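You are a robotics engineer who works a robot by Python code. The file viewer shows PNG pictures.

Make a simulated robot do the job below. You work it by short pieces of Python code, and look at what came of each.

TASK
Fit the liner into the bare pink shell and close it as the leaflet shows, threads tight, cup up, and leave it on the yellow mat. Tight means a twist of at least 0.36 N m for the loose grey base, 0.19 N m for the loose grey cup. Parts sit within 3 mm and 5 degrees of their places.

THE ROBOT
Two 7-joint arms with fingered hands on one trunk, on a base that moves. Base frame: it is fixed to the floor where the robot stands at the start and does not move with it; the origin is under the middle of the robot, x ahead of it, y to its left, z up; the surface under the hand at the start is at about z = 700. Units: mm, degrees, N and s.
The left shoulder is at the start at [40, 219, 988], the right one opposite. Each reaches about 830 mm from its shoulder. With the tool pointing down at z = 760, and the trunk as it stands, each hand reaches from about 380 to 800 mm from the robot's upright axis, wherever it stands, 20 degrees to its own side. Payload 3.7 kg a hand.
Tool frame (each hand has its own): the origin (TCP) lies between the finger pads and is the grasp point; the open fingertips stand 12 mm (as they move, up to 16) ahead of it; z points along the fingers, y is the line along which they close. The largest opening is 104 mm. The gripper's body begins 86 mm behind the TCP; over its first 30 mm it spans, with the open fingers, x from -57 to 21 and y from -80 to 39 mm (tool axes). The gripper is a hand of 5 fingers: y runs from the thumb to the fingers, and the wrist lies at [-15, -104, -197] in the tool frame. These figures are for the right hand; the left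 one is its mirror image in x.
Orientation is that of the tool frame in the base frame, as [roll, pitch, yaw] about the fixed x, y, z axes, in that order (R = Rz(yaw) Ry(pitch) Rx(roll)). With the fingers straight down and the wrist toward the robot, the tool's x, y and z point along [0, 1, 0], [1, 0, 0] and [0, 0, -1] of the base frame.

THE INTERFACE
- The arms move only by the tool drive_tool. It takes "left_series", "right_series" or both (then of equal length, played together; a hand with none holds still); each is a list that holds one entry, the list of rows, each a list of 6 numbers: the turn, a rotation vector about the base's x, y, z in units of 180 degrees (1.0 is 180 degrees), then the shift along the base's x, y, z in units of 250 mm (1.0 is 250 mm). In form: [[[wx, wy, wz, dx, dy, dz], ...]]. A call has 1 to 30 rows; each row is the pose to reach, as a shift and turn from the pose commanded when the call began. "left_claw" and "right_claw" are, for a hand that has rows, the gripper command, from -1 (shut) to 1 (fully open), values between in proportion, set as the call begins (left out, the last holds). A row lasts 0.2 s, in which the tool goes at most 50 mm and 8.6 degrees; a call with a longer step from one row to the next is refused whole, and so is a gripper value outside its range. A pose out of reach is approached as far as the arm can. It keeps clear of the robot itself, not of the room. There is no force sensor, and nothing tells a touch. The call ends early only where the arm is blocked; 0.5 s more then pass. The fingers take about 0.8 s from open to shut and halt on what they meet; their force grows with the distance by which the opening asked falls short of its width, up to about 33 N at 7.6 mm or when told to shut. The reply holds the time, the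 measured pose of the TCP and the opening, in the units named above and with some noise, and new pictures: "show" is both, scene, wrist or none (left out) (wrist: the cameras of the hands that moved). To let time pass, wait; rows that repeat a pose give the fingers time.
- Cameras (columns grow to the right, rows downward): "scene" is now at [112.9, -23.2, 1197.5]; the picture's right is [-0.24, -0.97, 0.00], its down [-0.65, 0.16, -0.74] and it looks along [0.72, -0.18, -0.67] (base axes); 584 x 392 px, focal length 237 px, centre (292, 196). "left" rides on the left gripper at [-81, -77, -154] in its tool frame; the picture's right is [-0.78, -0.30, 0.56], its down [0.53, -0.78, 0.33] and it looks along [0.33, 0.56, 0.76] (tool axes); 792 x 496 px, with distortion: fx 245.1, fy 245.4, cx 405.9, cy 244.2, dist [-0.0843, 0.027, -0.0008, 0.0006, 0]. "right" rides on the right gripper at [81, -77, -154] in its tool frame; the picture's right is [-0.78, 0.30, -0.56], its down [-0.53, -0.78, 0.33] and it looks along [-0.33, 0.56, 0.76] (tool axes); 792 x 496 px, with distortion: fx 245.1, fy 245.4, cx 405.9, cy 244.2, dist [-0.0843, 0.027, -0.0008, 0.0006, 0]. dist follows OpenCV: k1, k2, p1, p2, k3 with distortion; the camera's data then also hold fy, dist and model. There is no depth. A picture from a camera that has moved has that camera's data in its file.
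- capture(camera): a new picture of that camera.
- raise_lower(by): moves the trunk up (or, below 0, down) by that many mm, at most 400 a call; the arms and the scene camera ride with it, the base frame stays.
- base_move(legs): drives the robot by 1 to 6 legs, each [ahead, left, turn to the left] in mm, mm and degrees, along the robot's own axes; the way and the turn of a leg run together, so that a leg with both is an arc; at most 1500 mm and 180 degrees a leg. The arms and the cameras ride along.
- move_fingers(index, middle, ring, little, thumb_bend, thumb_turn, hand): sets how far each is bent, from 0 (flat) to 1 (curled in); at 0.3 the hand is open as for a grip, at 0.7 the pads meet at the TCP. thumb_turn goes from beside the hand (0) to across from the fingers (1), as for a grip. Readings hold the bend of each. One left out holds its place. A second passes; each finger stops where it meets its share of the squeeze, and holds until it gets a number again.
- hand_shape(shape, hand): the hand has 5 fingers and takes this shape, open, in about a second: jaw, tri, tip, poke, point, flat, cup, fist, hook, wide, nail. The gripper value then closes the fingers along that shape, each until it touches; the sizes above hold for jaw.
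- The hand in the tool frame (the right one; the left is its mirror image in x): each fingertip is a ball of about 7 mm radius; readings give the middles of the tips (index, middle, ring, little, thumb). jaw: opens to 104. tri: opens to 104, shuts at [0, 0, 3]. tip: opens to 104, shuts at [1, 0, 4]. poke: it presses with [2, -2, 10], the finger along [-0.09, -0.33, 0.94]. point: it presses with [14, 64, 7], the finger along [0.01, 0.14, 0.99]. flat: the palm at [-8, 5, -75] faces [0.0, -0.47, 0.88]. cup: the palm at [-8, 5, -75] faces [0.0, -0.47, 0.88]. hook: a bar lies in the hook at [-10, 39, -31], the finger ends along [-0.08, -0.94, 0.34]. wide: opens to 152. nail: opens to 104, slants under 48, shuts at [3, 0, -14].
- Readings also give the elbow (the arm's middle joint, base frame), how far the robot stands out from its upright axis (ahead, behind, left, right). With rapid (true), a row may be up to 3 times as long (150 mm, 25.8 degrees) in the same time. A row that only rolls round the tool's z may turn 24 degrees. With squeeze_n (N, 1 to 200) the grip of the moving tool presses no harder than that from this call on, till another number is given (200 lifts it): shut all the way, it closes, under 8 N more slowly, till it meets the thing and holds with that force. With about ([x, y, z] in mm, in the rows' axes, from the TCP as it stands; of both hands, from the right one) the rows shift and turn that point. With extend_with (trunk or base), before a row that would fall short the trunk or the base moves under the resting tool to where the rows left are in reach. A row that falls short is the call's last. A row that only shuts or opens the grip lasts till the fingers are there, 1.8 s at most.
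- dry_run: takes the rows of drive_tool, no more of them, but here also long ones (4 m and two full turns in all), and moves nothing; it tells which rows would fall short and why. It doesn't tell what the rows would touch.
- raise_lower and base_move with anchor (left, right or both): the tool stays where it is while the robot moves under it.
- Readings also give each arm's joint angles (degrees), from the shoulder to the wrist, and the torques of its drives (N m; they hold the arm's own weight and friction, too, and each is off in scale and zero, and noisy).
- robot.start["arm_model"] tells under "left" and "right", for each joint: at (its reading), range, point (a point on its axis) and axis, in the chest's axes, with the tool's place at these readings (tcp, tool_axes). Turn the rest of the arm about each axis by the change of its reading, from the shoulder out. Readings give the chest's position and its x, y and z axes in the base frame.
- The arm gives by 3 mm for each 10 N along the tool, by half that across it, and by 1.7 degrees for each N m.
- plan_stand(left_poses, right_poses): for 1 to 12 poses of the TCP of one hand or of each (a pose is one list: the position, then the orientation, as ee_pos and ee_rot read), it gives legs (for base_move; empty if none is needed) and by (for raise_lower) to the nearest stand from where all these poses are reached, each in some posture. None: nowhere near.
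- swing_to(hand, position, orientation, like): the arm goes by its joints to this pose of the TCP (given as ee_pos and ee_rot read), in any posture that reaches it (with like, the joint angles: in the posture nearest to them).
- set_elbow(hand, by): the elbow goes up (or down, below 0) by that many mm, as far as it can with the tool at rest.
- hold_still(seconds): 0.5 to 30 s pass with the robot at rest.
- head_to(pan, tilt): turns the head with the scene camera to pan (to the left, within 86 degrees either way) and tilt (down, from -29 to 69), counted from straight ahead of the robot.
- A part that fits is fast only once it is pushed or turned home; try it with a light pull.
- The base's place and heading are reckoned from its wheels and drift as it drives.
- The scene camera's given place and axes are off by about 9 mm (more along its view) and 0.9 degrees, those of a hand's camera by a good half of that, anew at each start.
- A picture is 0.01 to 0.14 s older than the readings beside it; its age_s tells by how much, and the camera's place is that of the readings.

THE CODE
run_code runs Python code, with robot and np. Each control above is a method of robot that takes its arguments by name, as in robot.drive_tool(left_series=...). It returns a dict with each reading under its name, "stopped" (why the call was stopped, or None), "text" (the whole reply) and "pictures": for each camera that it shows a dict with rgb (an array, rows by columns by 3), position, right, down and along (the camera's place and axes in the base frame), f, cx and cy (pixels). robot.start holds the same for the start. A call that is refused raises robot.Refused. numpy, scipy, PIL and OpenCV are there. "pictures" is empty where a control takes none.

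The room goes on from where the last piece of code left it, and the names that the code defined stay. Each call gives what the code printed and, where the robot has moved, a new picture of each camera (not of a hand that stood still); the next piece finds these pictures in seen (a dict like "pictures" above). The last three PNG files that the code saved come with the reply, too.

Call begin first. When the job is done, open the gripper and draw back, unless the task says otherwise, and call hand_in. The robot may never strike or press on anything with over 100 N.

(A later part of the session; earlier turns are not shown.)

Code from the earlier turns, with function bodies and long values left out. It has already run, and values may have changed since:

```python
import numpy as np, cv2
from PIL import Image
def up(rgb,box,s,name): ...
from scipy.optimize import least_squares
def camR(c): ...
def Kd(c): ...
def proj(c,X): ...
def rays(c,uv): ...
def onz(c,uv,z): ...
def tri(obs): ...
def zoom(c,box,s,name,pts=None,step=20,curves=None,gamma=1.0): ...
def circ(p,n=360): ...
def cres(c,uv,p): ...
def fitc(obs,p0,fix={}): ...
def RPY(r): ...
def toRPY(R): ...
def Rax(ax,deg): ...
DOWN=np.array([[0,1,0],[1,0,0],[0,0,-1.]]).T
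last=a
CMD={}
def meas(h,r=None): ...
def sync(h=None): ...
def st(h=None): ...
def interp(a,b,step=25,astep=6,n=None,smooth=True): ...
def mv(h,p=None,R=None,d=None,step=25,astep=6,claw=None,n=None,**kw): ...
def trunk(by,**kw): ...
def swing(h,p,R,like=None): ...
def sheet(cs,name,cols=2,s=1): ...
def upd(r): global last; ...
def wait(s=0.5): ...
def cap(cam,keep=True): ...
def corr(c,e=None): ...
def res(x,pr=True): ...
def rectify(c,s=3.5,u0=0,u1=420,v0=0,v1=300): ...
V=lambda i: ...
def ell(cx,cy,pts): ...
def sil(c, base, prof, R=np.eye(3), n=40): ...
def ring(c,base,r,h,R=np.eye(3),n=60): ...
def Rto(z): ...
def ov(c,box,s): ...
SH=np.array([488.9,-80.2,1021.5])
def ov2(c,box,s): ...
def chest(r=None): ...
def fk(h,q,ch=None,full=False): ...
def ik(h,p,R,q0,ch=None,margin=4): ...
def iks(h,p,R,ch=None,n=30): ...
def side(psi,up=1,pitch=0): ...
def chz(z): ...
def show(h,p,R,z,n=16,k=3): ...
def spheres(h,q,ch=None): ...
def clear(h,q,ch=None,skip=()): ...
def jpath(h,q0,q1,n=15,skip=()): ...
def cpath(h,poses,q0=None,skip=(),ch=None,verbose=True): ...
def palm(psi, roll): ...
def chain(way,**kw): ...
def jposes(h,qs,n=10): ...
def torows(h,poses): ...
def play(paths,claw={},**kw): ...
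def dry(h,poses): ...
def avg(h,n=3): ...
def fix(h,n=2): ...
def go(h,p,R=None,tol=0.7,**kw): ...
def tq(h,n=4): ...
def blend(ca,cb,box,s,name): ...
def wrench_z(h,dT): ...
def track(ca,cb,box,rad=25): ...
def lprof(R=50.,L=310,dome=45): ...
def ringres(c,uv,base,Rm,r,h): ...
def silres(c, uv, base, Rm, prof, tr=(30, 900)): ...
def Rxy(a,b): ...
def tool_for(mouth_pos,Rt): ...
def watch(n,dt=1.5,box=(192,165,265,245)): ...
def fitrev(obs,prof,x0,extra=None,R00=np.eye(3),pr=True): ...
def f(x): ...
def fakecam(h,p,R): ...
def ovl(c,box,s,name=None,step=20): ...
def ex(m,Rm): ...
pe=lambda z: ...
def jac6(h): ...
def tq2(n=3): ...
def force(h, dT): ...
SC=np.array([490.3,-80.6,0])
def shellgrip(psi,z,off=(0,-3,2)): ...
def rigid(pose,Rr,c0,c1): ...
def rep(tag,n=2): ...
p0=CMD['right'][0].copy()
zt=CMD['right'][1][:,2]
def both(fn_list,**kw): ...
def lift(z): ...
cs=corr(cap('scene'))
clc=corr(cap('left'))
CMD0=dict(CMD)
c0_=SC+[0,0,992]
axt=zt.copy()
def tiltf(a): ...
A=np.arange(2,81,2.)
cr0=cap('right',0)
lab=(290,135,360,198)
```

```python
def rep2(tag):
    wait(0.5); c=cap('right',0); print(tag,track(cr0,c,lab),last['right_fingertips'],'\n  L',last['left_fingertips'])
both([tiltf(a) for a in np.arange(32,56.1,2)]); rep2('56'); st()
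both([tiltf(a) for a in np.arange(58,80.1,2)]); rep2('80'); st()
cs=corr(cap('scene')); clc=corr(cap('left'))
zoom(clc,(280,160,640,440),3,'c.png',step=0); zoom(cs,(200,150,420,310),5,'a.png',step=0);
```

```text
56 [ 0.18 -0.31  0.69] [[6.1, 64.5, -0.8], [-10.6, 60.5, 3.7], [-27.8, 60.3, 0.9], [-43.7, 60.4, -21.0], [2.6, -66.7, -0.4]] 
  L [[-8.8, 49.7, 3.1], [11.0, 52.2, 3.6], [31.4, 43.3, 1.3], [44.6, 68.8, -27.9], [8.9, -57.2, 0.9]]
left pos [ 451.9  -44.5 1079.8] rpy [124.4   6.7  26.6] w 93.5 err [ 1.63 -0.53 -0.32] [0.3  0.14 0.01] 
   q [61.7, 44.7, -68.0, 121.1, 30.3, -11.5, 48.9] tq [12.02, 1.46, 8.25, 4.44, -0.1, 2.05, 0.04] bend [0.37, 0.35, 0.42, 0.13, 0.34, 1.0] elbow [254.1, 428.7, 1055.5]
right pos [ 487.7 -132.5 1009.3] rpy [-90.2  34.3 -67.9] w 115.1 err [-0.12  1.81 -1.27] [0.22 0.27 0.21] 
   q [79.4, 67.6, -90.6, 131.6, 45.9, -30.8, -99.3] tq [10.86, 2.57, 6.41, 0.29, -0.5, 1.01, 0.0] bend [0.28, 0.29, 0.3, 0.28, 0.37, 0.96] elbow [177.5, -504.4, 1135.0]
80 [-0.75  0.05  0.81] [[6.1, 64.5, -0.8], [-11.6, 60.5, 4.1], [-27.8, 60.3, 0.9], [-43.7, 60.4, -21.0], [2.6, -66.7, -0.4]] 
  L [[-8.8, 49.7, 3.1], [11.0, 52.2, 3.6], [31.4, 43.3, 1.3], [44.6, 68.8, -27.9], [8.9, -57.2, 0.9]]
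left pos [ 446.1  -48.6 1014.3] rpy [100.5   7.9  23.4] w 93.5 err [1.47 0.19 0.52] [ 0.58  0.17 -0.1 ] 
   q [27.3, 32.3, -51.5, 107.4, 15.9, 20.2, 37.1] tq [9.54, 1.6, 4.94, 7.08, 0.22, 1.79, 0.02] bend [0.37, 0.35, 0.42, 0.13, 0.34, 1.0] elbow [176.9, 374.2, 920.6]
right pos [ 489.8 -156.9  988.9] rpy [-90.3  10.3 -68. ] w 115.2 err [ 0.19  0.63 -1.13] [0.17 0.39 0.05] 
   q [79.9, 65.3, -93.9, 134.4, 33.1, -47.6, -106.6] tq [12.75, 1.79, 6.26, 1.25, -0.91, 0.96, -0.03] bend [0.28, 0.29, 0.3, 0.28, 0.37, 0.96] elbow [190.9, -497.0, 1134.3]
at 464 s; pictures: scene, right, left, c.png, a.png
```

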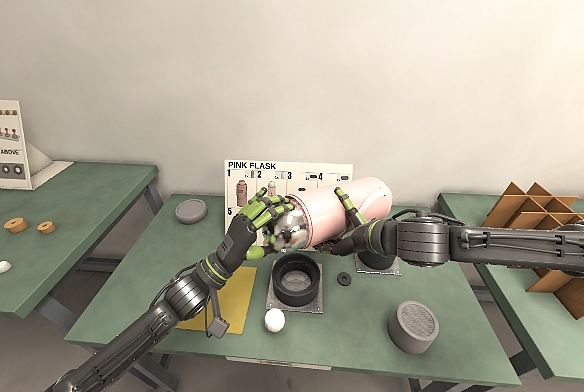

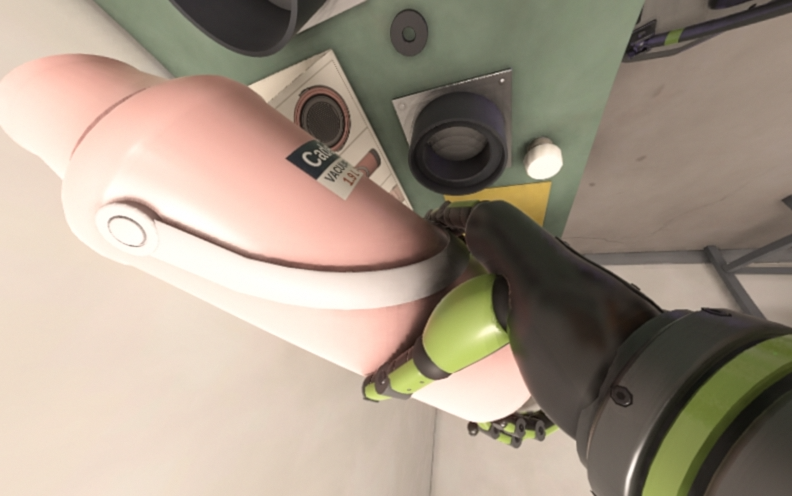

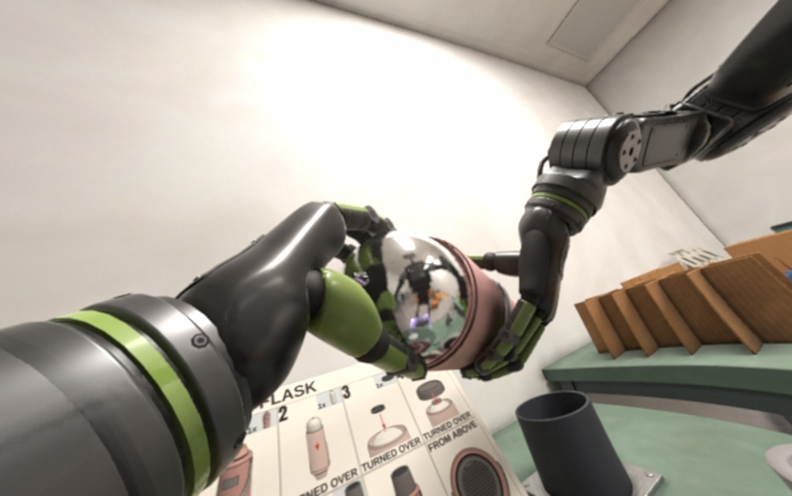

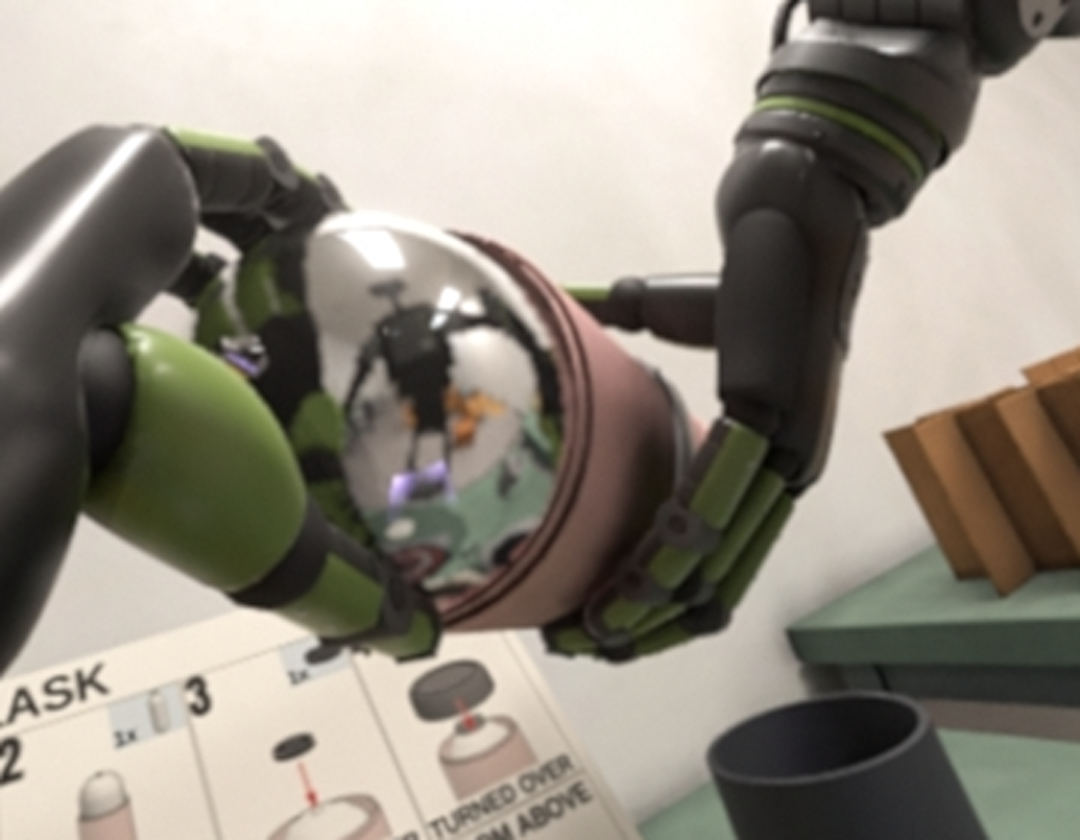

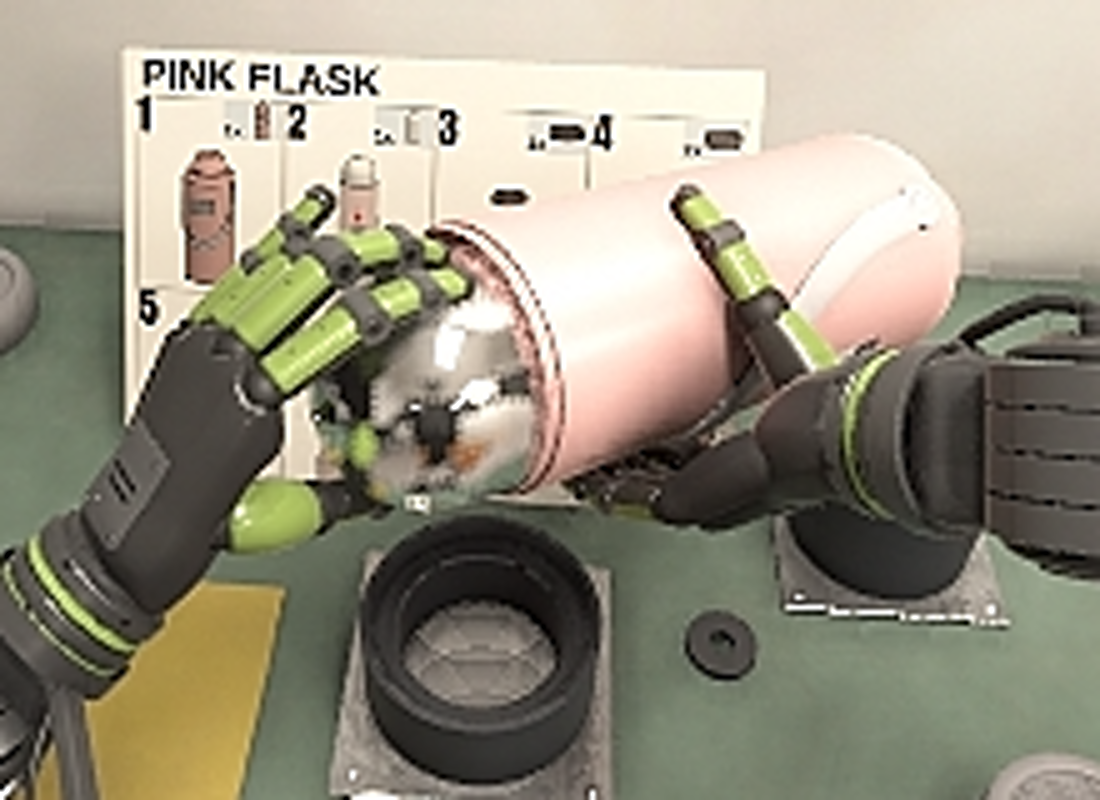

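```python
mv('left',d=(0,0,-2),n=2)
mv('left',claw=0.55,n=4); rep2('open'); mv('left',claw=1,n=2)
pL,RL_=CMD['left']
mv('left',pL-RL_[:,2]*75+[0,0,5],step=8); rep2('back'); st()
cs=corr(cap('scene')); clc=corr(cap('left'))
zoom(clc,(330,200,600,420),4,'c.png',step=0); zoom(cs,(200,150,420,310),5,'a.png',step=0);
```

```text
open [ 2.84 -2.66  0.8 ] [[5.0, 63.8, -0.9], [-11.1, 61.7, 4.5], [-28.3, 59.9, 0.5], [-43.7, 60.4, -21.0], [3.1, -65.5, -0.8]] 
  L [[-5.8, 65.9, -1.8], [10.9, 65.7, -0.8], [27.8, 67.3, -4.3], [42.8, 64.0, -24.4], [0.0, -67.4, -2.1]]
back [ 2.84 -2.66  0.8 ] [[5.0, 63.8, -0.9], [-11.1, 61.7, 4.5], [-28.3, 59.9, 0.5], [-43.7, 60.4, -21.0], [3.1, -65.5, -0.8]] 
  L [[-6.6, 82.1, -13.7], [10.9, 82.8, -13.1], [27.0, 83.3, -17.0], [46.5, 78.7, -37.2], [0.2, -83.8, -15.4]]
left pos [ 418.3   21.1 1028.6] rpy [100.    7.8  23.6] w 152.0 err [ 1.39  1.38 -0.95] [ 0.16 -0.12  0.17] 
   q [21.5, 45.1, -45.9, 115.9, 19.0, 24.6, 39.6] tq [7.37, 4.9, 4.71, 5.67, 0.22, 1.13, -0.07] bend [0.14, 0.16, 0.13, 0.0, 0.0, 1.0] elbow [136.5, 432.3, 946.8]
right pos [ 490.1 -155.1  989.1] rpy [-90.1  10.3 -68.1] w 114.9 err [ 0.49  2.43 -0.93] [ 0.24  0.2  -0.08] 
   q [79.6, 65.3, -93.8, 134.3, 32.5, -47.3, -106.5] tq [13.03, 1.7, 6.4, 1.76, -1.16, 1.06, -0.15] bend [0.28, 0.29, 0.3, 0.28, 0.37, 0.95] elbow [190.9, -497.0, 1134.3]
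at 472 s; pictures: scene, left, c.png, a.png
```

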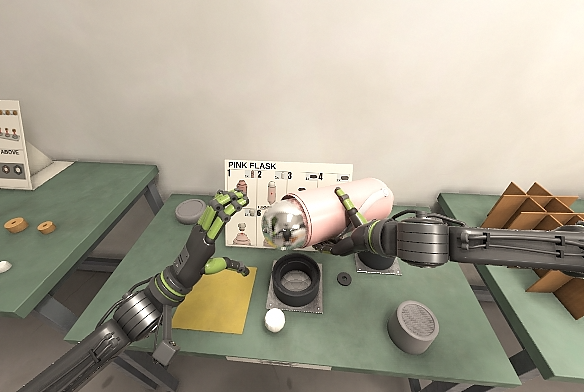

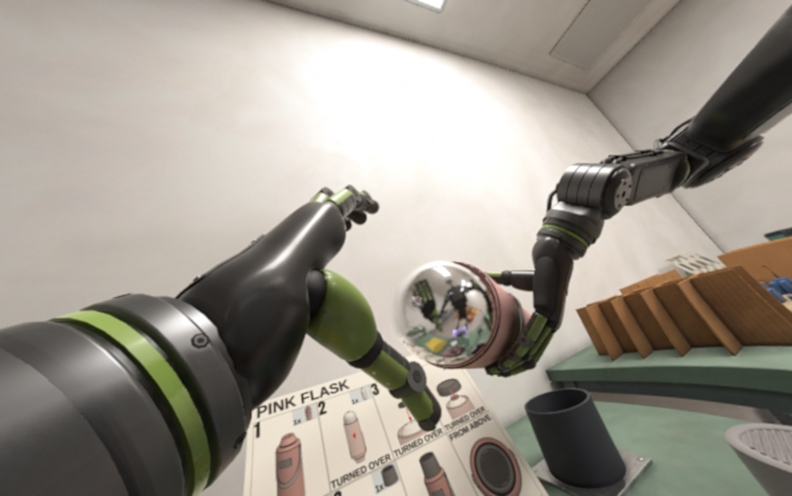

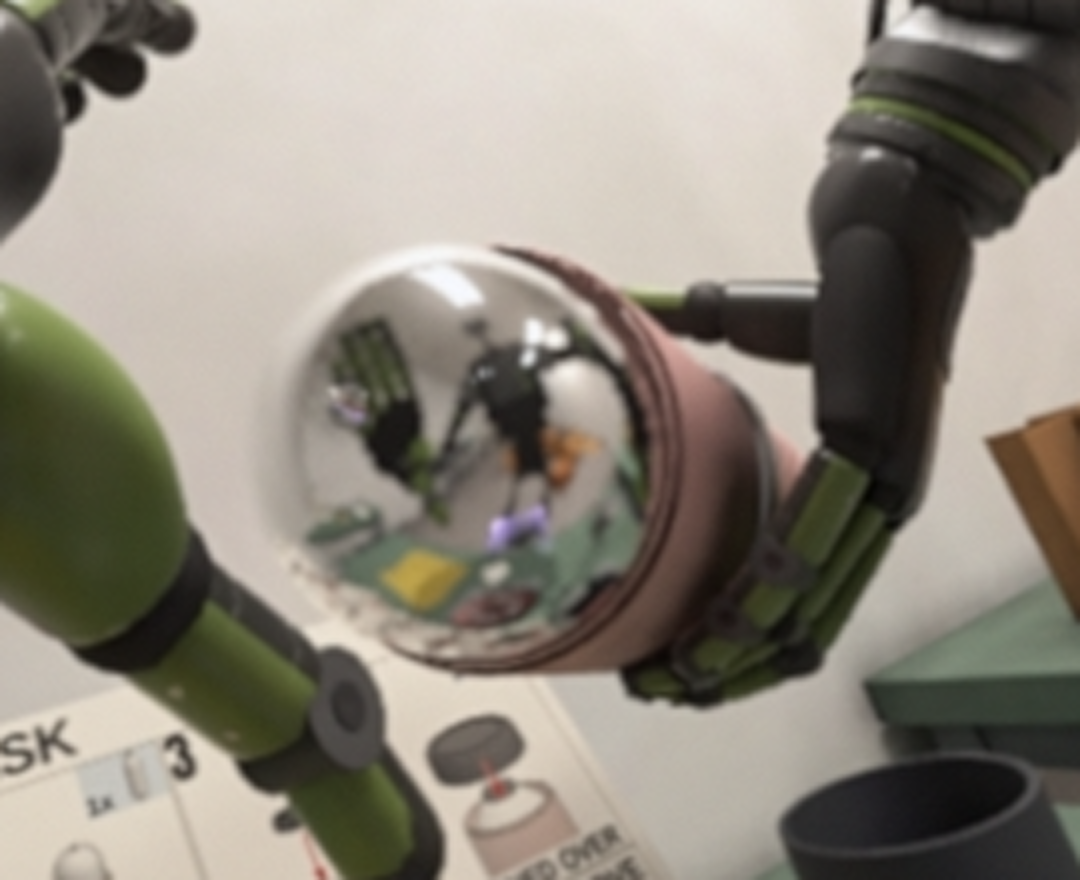

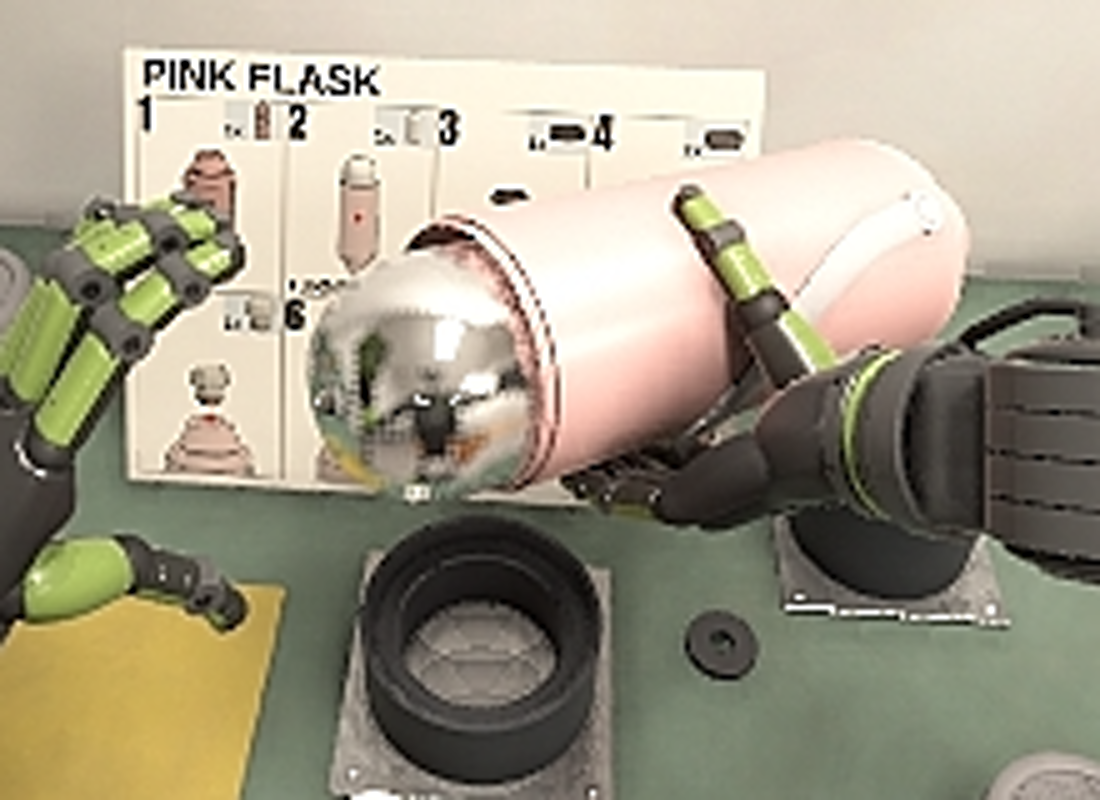

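```python
ims=[]
a0=80
for a1 in (72,66,60,54,48,40):
    play({'right':[tiltf(a)(CMD0['right']) for a in np.arange(a0-0.4,a1-0.01,-0.4)]}); a0=a1
    rep2(str(a1)); c=cap('scene',0); im=zoom(c,(240,140,410,290),3,None,step=0); cv2.putText(im,str(a1),(5,25),0,0.9,(255,0,0),2); ims.append(im)
Image.fromarray(np.vstack([np.hstack(ims[:3]),np.hstack(ims[3:])])).save('a.png')
```

```text
72 [ 3.92 -3.42  0.69] [[4.4, 65.3, -0.8], [-11.1, 61.7, 4.5], [-28.3, 59.9, 0.5], [-43.7, 60.4, -21.0], [3.8, -64.8, -0.8]] 
  L [[-6.6, 82.1, -13.7], [10.9, 82.8, -13.1], [27.0, 83.3, -17.0], [46.5, 78.7, -37.2], [0.2, -83.8, -15.4]]
66 [ 7.54 -7.73  0.69] [[4.4, 65.3, -0.8], [-12.8, 61.5, 4.2], [-27.9, 59.4, 1.1], [-43.7, 60.4, -21.0], [6.5, -65.3, -0.6]] 
  L [[-6.6, 82.1, -13.7], [10.9, 82.8, -13.1], [27.0, 83.3, -17.0], [46.5, 78.7, -37.2], [0.2, -83.8, -15.4]]
60 [ 8.09 -8.13  0.66] [[4.4, 65.3, -0.8], [-12.8, 61.5, 4.2], [-27.9, 59.4, 1.1], [-43.7, 60.4, -21.0], [6.5, -65.3, -0.6]] 
  L [[-6.6, 82.1, -13.7], [10.9, 82.8, -13.1], [27.0, 83.3, -17.0], [46.5, 78.7, -37.2], [0.2, -83.8, -15.4]]
54 [ 8.55 -8.64  0.71] [[4.4, 65.3, -0.8], [-12.8, 61.5, 4.2], [-27.9, 59.4, 1.1], [-43.7, 60.4, -21.0], [6.8, -65.2, 0.2]] 
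  L [[-6.6, 82.1, -13.7], [10.9, 82.8, -13.1], [27.0, 83.3, -17.0], [46.5, 78.7, -37.2], [0.2, -83.8, -15.4]]
48 [ 8.77 -9.05  0.75] [[4.4, 65.3, -0.8], [-10.3, 61.7, 3.9], [-27.9, 59.4, 1.1], [-43.7, 60.4, -21.0], [6.8, -65.2, 0.2]] 
  L [[-6.6, 82.1, -13.7], [10.9, 82.8, -13.1], [27.0, 83.3, -17.0], [46.5, 78.7, -37.2], [0.2, -83.8, -15.4]]
40 [ 8.75 -9.27  0.74] [[4.4, 65.3, -0.8], [-10.3, 61.7, 3.9], [-27.9, 59.4, 1.1], [-43.7, 60.4, -21.0], [6.8, -65.2, 0.2]] 
  L [[-6.6, 82.1, -13.7], [10.9, 82.8, -13.1], [27.0, 83.3, -17.0], [46.5, 78.7, -37.2], [0.2, -83.8, -15.4]]
at 497 s; pictures: scene, right, a.png
```

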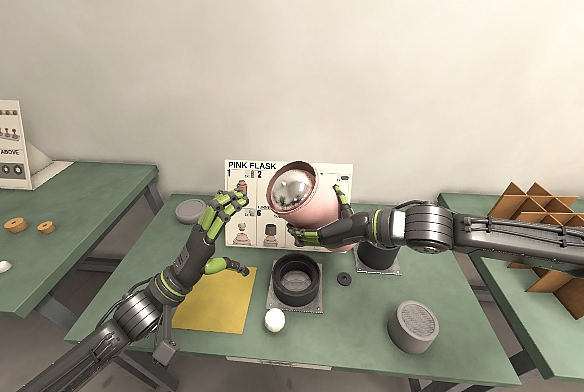

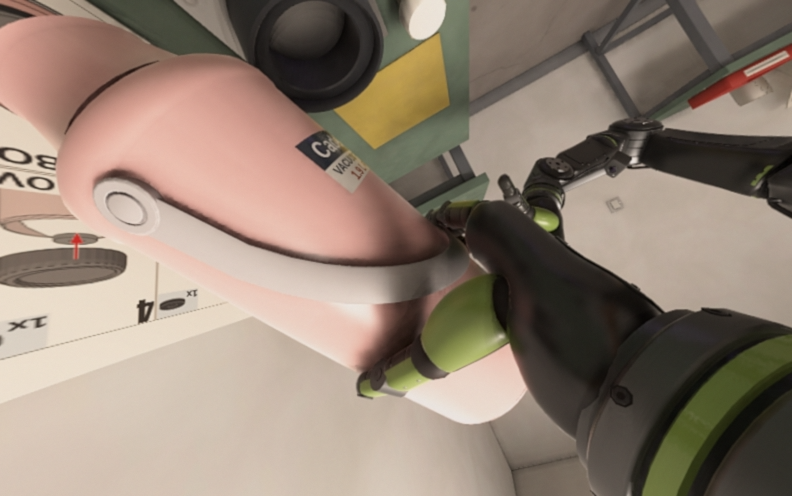

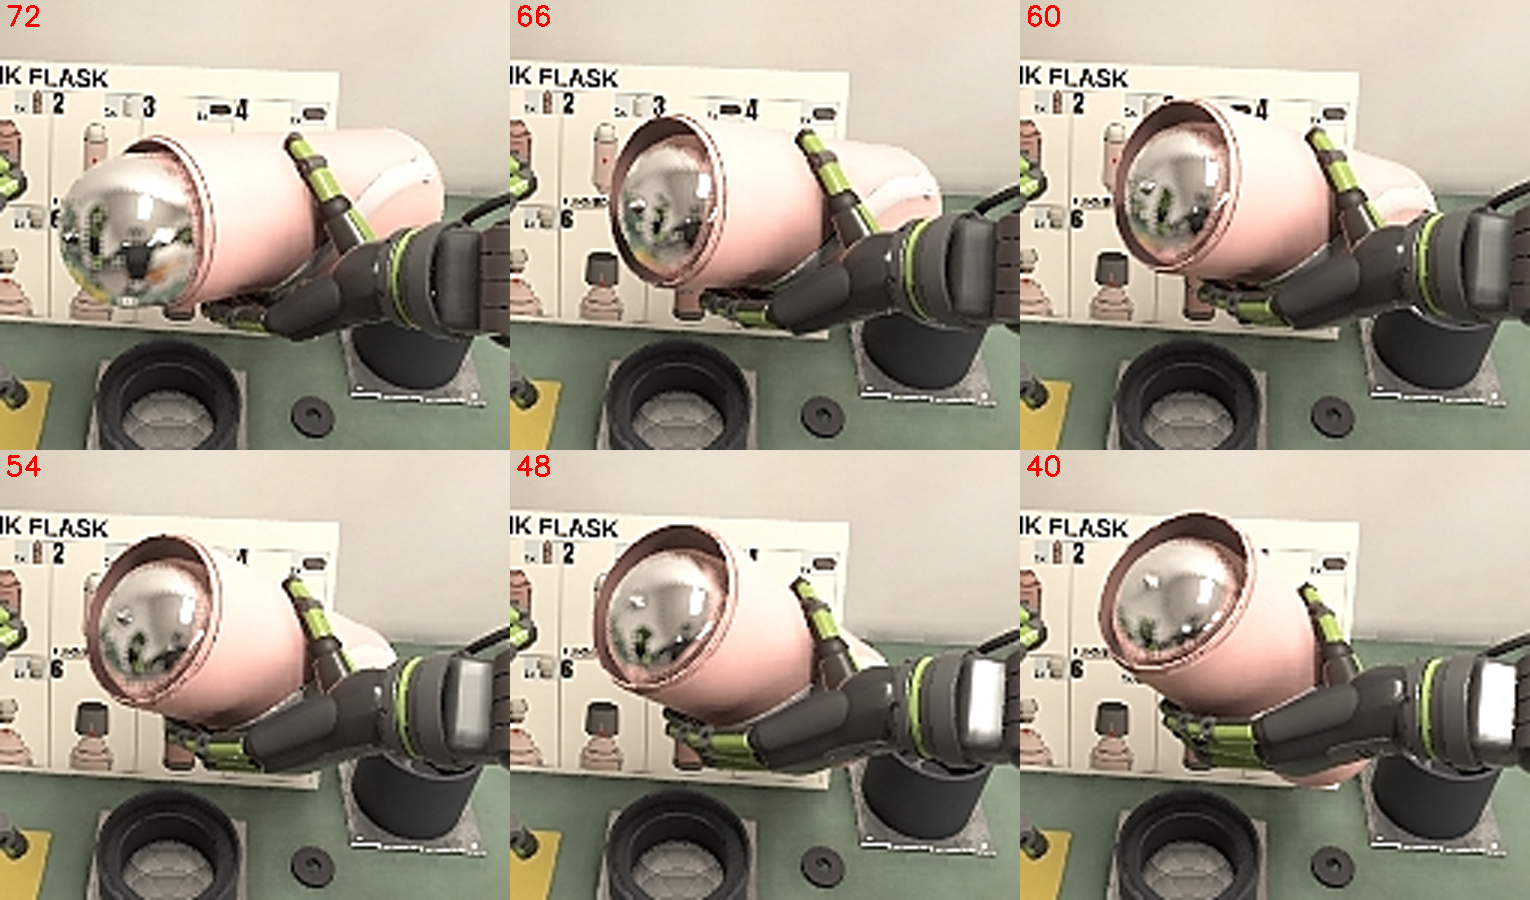

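```python
VL=(np.array([480,190,1080.]),Rax('z',-62)@Rax('y',-35)@DOWN)
path=interp(CMD['left'],VL,step=15,astep=4); cpath('left',path); c=fakecam('left',*VL); print(proj(c,[[490,-80,706],[490,-80,1100]]))
play({'left':path})
play({'right':[tiltf(a)(CMD0['right']) for a in np.arange(39,3.9,-1)]}); rep2('4'); st()
cs=corr(cap('scene')); clc=corr(cap('left')); crc=corr(cap('right'))
zoom(clc,(420,40,700,380),3.5,'c.png'); zoom(cs,(240,150,380,320),6,'a.png',step=10);
```

```text
left end q [ 102.   74. -101.  108.  -31.   33.  120.] margin (25, 4) ikerr 0.001 {'shell': (79, 'thumb')}
[[574.9  309.1 ]
 [471.32 142.79]]
4 [ 7.85 -8.66  0.86] [[6.5, 65.4, -0.2], [-11.2, 59.5, 3.1], [-27.9, 59.4, 1.1], [-43.7, 60.4, -21.0], [6.8, -65.2, 0.2]] 
  L [[-6.6, 82.1, -13.7], [10.9, 82.8, -13.1], [27.0, 83.3, -17.0], [46.5, 78.7, -37.2], [0.2, -83.8, -15.4]]
left pos [ 481.8  191.1 1079.6] rpy [145.1   0.1  27.8] w 152.0 err [ 1.8  1.1 -0.4] [ 0.04  0.14 -0.2 ] 
   q [101.7, 74.0, -99.6, 107.8, -31.5, 33.7, 120.6] tq [8.92, -1.72, 6.98, 0.99, 0.56, -0.31, -0.09] bend [0.14, 0.16, 0.13, 0.0, 0.0, 1.0] elbow [145.5, 519.5, 1177.8]
right pos [484.5 -84.8 994.6] rpy [-93.6  86.  -71.6] w 114.5 err [ 0.26 -0.05 -1.17] [-0.09  0.24 -0.01] 
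   q [48.9, 62.0, -71.4, 121.8, 48.7, 3.5, -77.2] tq [12.98, 5.31, 7.05, 3.79, -0.07, 2.97, -0.22] bend [0.28, 0.29, 0.31, 0.28, 0.36, 0.94] elbow [166.5, -491.3, 1053.7]
at 510 s; pictures: scene, right, left, c.png, a.png
```

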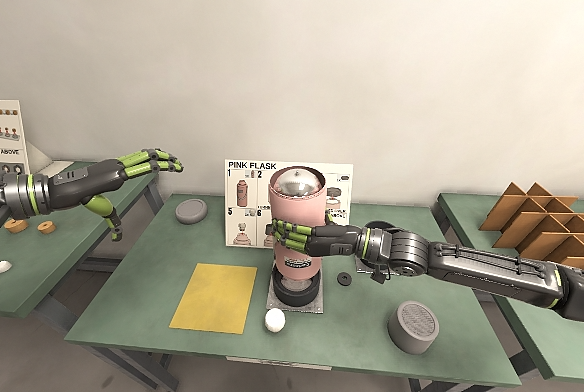

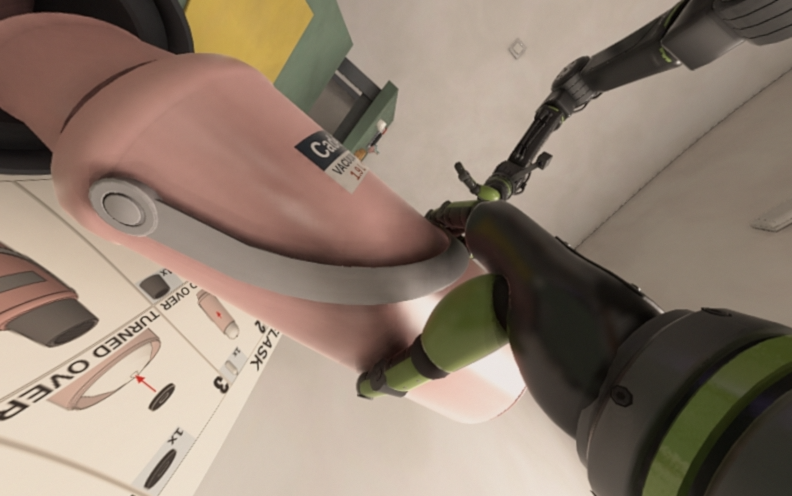

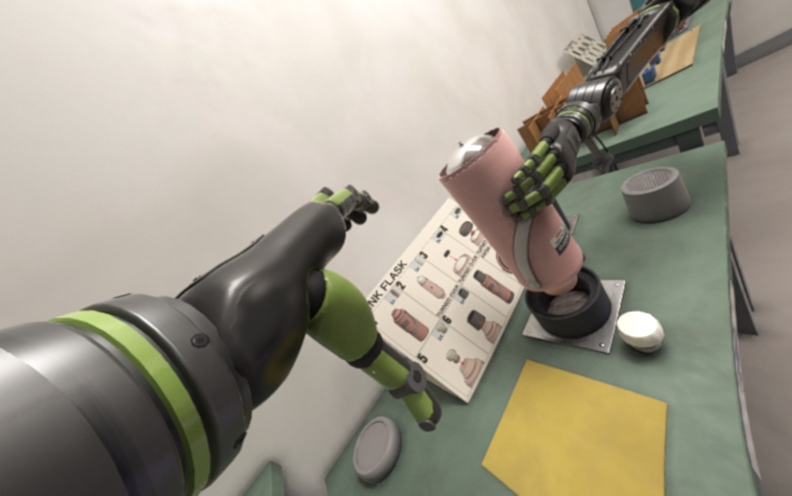

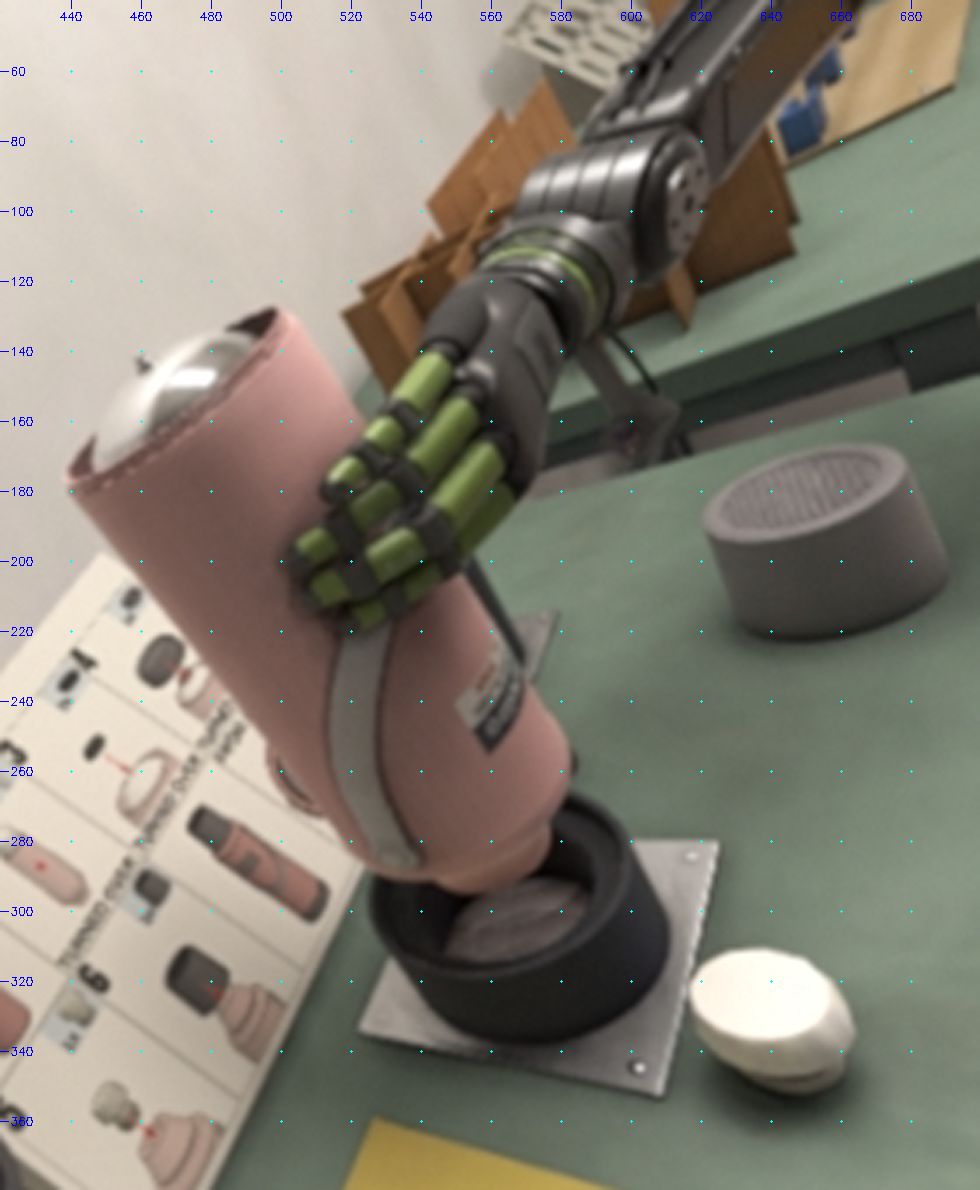

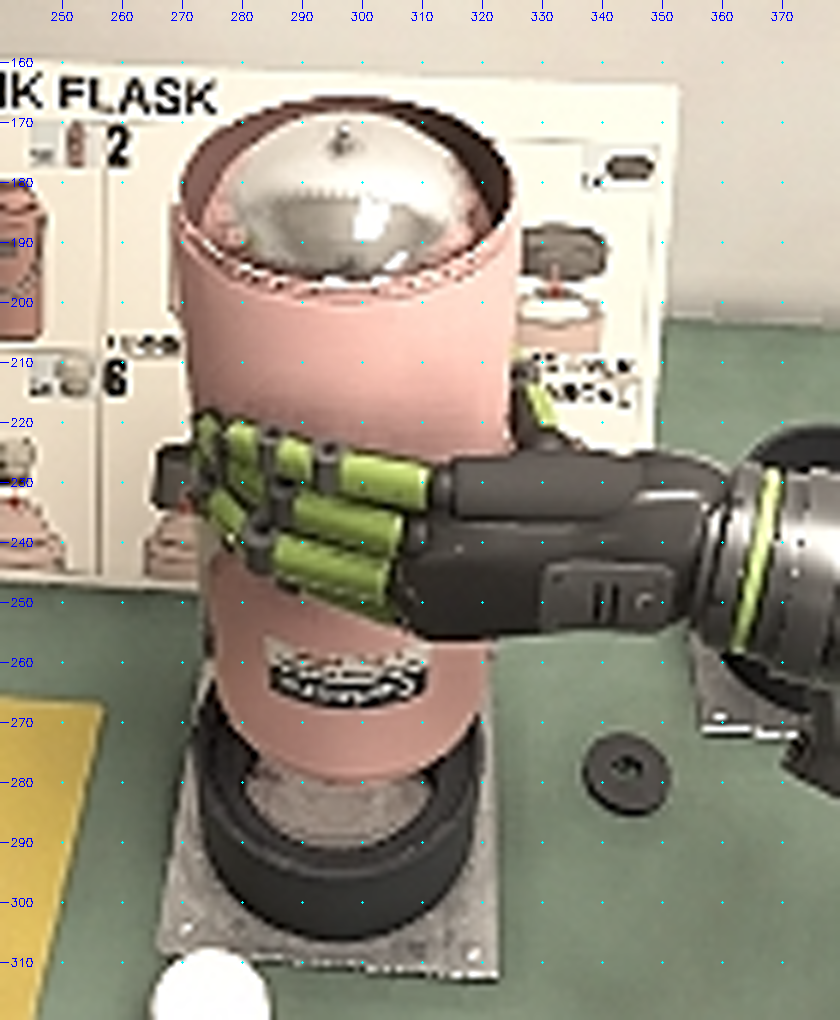

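```python
from scipy.ndimage import map_coordinates, gaussian_filter
def pinkness(c):
    g=c['rgb'].astype(float)+1; return gaussian_filter(np.clip((g[...,0]-g[...,1])/(g[...,0]+g[...,1])*10,0.3,1.2),0.6)
def cyl_edges(c,base,Rm,r,h0,h1,img,rad=4,n=40,thr=0.12):
    # find edge pixels along both outline lines of a cylinder; img is high inside
    out=[]; cc=Rm.T@(c['position']-base); a0=np.arctan2(cc[1],cc[0]); da=np.arccos(r/np.hypot(cc[0],cc[1]))
    hs=np.linspace(h0,h1,n); ctr=proj(c,base+hs[:,None]*Rm[:,2])
    for s in(-1,1):
        a=a0+s*da; uv=proj(c,base+np.c_[np.full(n,r*np.cos(a)),np.full(n,r*np.sin(a)),hs]@Rm.T)
        T=np.gradient(uv,axis=0); N=np.c_[T[:,1],-T[:,0]]; N/=np.linalg.norm(N,axis=1)[:,None]; N*=np.sign(((uv-ctr)*N).sum(1))[:,None]
        t=np.arange(-rad,rad+.01,.1)
        for u,nn in zip(uv,N):
            if not(6<u[0]<img.shape[1]-6 and 6<u[1]<img.shape[0]-6): continue
            v=map_coordinates(img,[u[1]+t*nn[1],u[0]+t*nn[0]],order=3,prefilter=False); g=-np.gradient(v,t); j=g.argmax()
            if g[j]>thr and 2<j<len(t)-3: out.append(u+t[j]*nn)
    return np.array(out)
def cylres(c,uv,base,ax,r):
    v=rays(c,uv); n=np.cross(v,ax); n/=np.linalg.norm(n,axis=1)[:,None]; return np.abs(n@(c['position']-base))-r
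def fitshell(cams,base,ax,h0,h1,r=59.5,freer=False,w=None):
    base=np.array(base,float); ax=np.array(ax,float)
    for it in range(3):
        Rm=Rto(ax); E=[cyl_edges(c,base,Rm,r,h0,h1,pinkness(c),rad=(5,3,2.5)[it]*(1.5 if c['cam']=='right' else 1)) for c in cams]
        def f(x):
            b=base+Rm@[x[0],x[1],0]; a=Rm@np.array([x[2]/100,x[3]/100,1]); a/=np.linalg.norm(a)
            return np.concatenate([cylres(c,e,b,a,r+(x[4] if freer else 0))*(1 if w is None else w[i]) for i,(c,e) in enumerate(zip(cams,E)) if len(e)]+[x[4:]*0.1])
        s=least_squares(f,np.zeros(5),loss='cauchy',f_scale=0.7); x=s.x
        base=base+Rm@[x[0],x[1],0]; ax=Rm@np.array([x[2]/100,x[3]/100,1]); ax/=np.linalg.norm(ax); r+=x[4]*freer
    print('shell fit',base,np.round(ax,3),'r',round(r,1),[(c['cam'],len(e),round(float(np.median(np.abs(cylres(c,e,base,ax,r)))),2)) for c,e in zip(cams,E) if len(e)])
    return base,ax,E
b,ax,E=fitshell([cs,clc],[490,-83,1095],[0,0,1],-10,-245,freer=True)
pp=tri([(cs,(296.5,173)),(clc,(460.3,143.8))]); print('pip',pp)
print('rim',fitc([(cs,[(269.8,181),(280,169.5),(298,165.7),(316,170.5),(325.3,181),(312,194),(297,196.5),(280,192.5)]),(clc,[(439.5,175.5),(446,164),(490,129.5),(499,128),(480,152),(455,171)])],[490,-83,1095,57]))
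print('holder',fitc([(cs,[(273.5,288),(280,301),(296,306.3),(311,302),(319,288)]),(clc,[(538,321),(552,332),(575,337.5),(598,330),(610,313)])],[490,-80,704,67]))
Rm=Rto(ax)
zoom(clc,(420,100,660,380),4,'c.png',pts=E[1],curves=[ring(clc,b,57,0,Rm)]); zoom(cs,(240,150,380,320),6,'a.png',step=10,pts=E[0],curves=[ring(cs,b,57,0,Rm)]);
```

```text
shell fit [ 497.4   -84.09 1094.98] [0.04 0.01 1.  ] r 61.1 [('scene', 42, 1.26), ('left', 47, 0.17)]
pip (array([ 499.08,  -81.02, 1106.6 ]), [array([-0.1, -0.3]), array([0.4, 0.1])])
rim (array([ 498.67,  -83.26, 1089.25,   55.27]), np.float64(0.8901815824694125))
holder (array([491.4 , -82.15, 705.44,  70.03]), np.float64(0.703149570443866))
at 510 s; pictures: c.png, a.png
```

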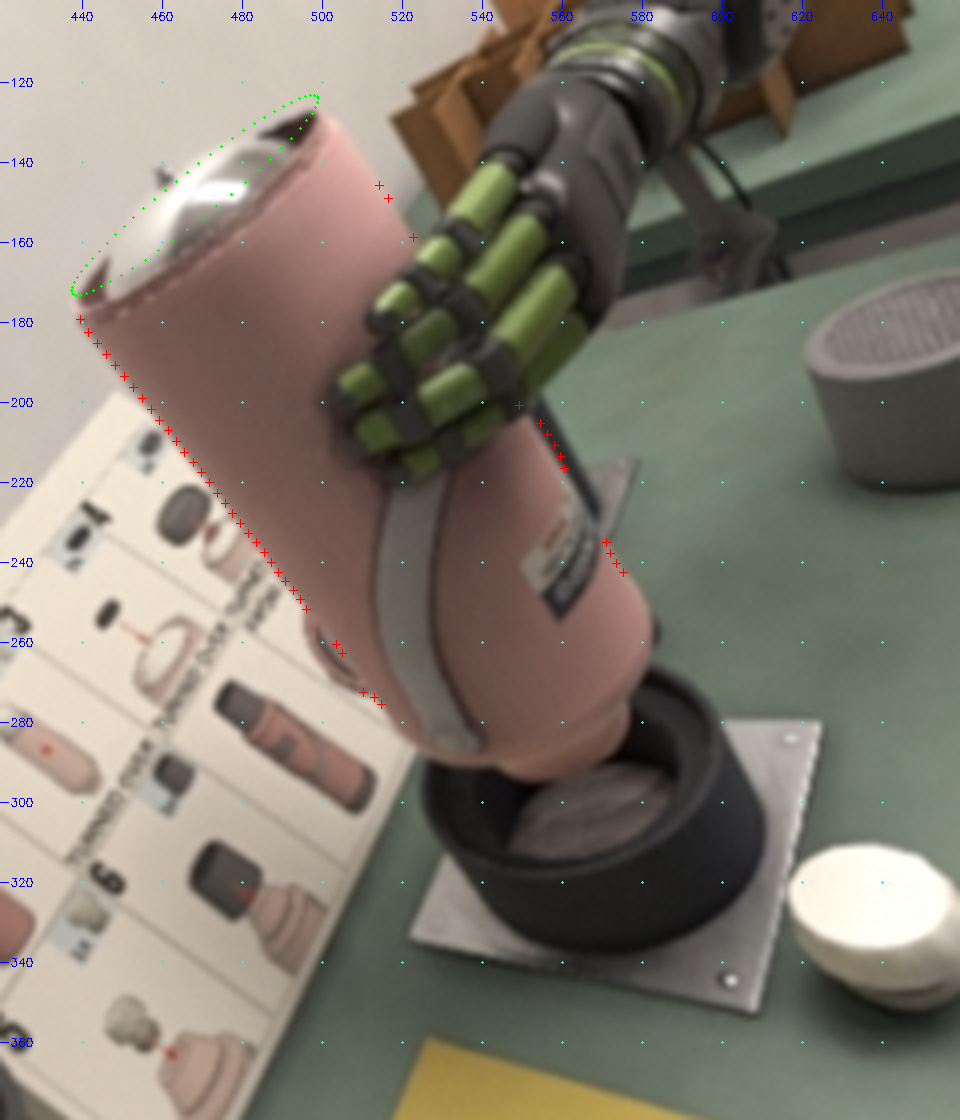

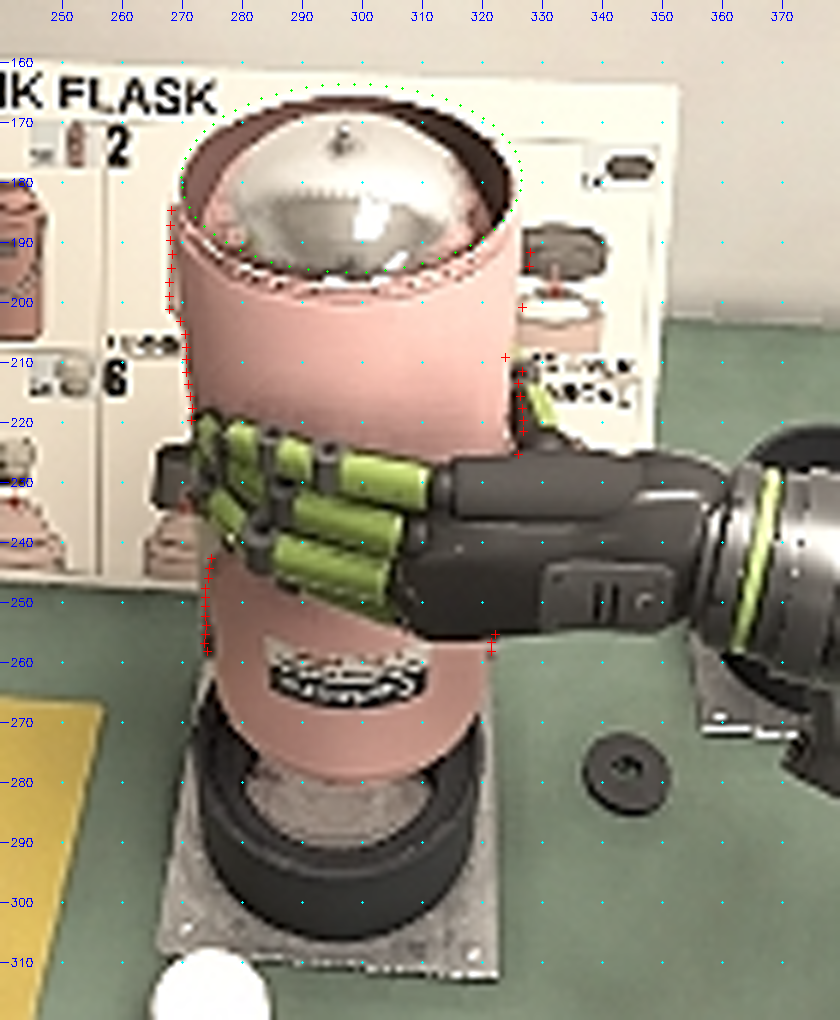

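```python
fix('right'); p,R=CMD['right']; rim=np.array([497.5,-83.7,1089.5])
rt=R.T@(rim-p); Rs=Rto(ax).T@R
ps=lambda z,xy=(490.5,-81):np.r_[xy,z]-Rs@rt
go('right',ps(1080),Rs,step=3,astep=1)
cs=corr(cap('scene',0)); clc=corr(cap('left',0)); b,ax2,E=fitshell([cs,clc],[490.5,-81,1080],[0,0,1],-10,-245,r=60.5)
mv('right',ps(1045),step=4); Tb=tq('right',3)
for z in (1036,1030,1026,1023,1020,1018):
    mv('right',ps(z),n=3); T=tq('right',2); F=force('right',T-Tb); print(z,meas('right')[0]-ps(z),F,(T-Tb)[4:])
    if F[2]<-5: break
cs=corr(cap('scene',0)); clc=corr(cap('left',0))
zoom(clc,(440,140,680,400),4,'c.png',curves=[ring(clc,SH,57,0)]); zoom(cs,(240,170,380,320),6,'a.png',step=10,curves=[ring(cs,SH,57,0)]);
```

```text
shell fit [ 490.73  -82.06 1080.01] [ 0.01 -0.01  1.  ] r 60.5 [('scene', 46, 1.49), ('left', 54, 0.35)]
1036 [ 0.21  0.95 -1.38] [ 0.31  1.07 -0.09] [-0.04 -0.01 -0.04]
1030 [-1.09  0.55 -1.18] [ 0.33  1.84 -0.39] [-0.03 -0.01  0.07]
1026 [-1.69  1.25 -1.48] [ 0.71  0.46 -0.22] [ 0.06 -0.04  0.04]
1023 [-3.29 -0.05 -0.48] [ 0.23  1.25 -0.32] [0.02 0.   0.03]
1020 [-1.29  0.15 -0.18] [ 0.34  1.16 -3.81] [-0.01 -0.84  0.11]
1018 [-2.09 -0.25  0.92] [ 2.14  1.61 -9.93] [ 0.1  -2.25  0.15]
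at 531 s; pictures: scene, right, c.png, a.png
```

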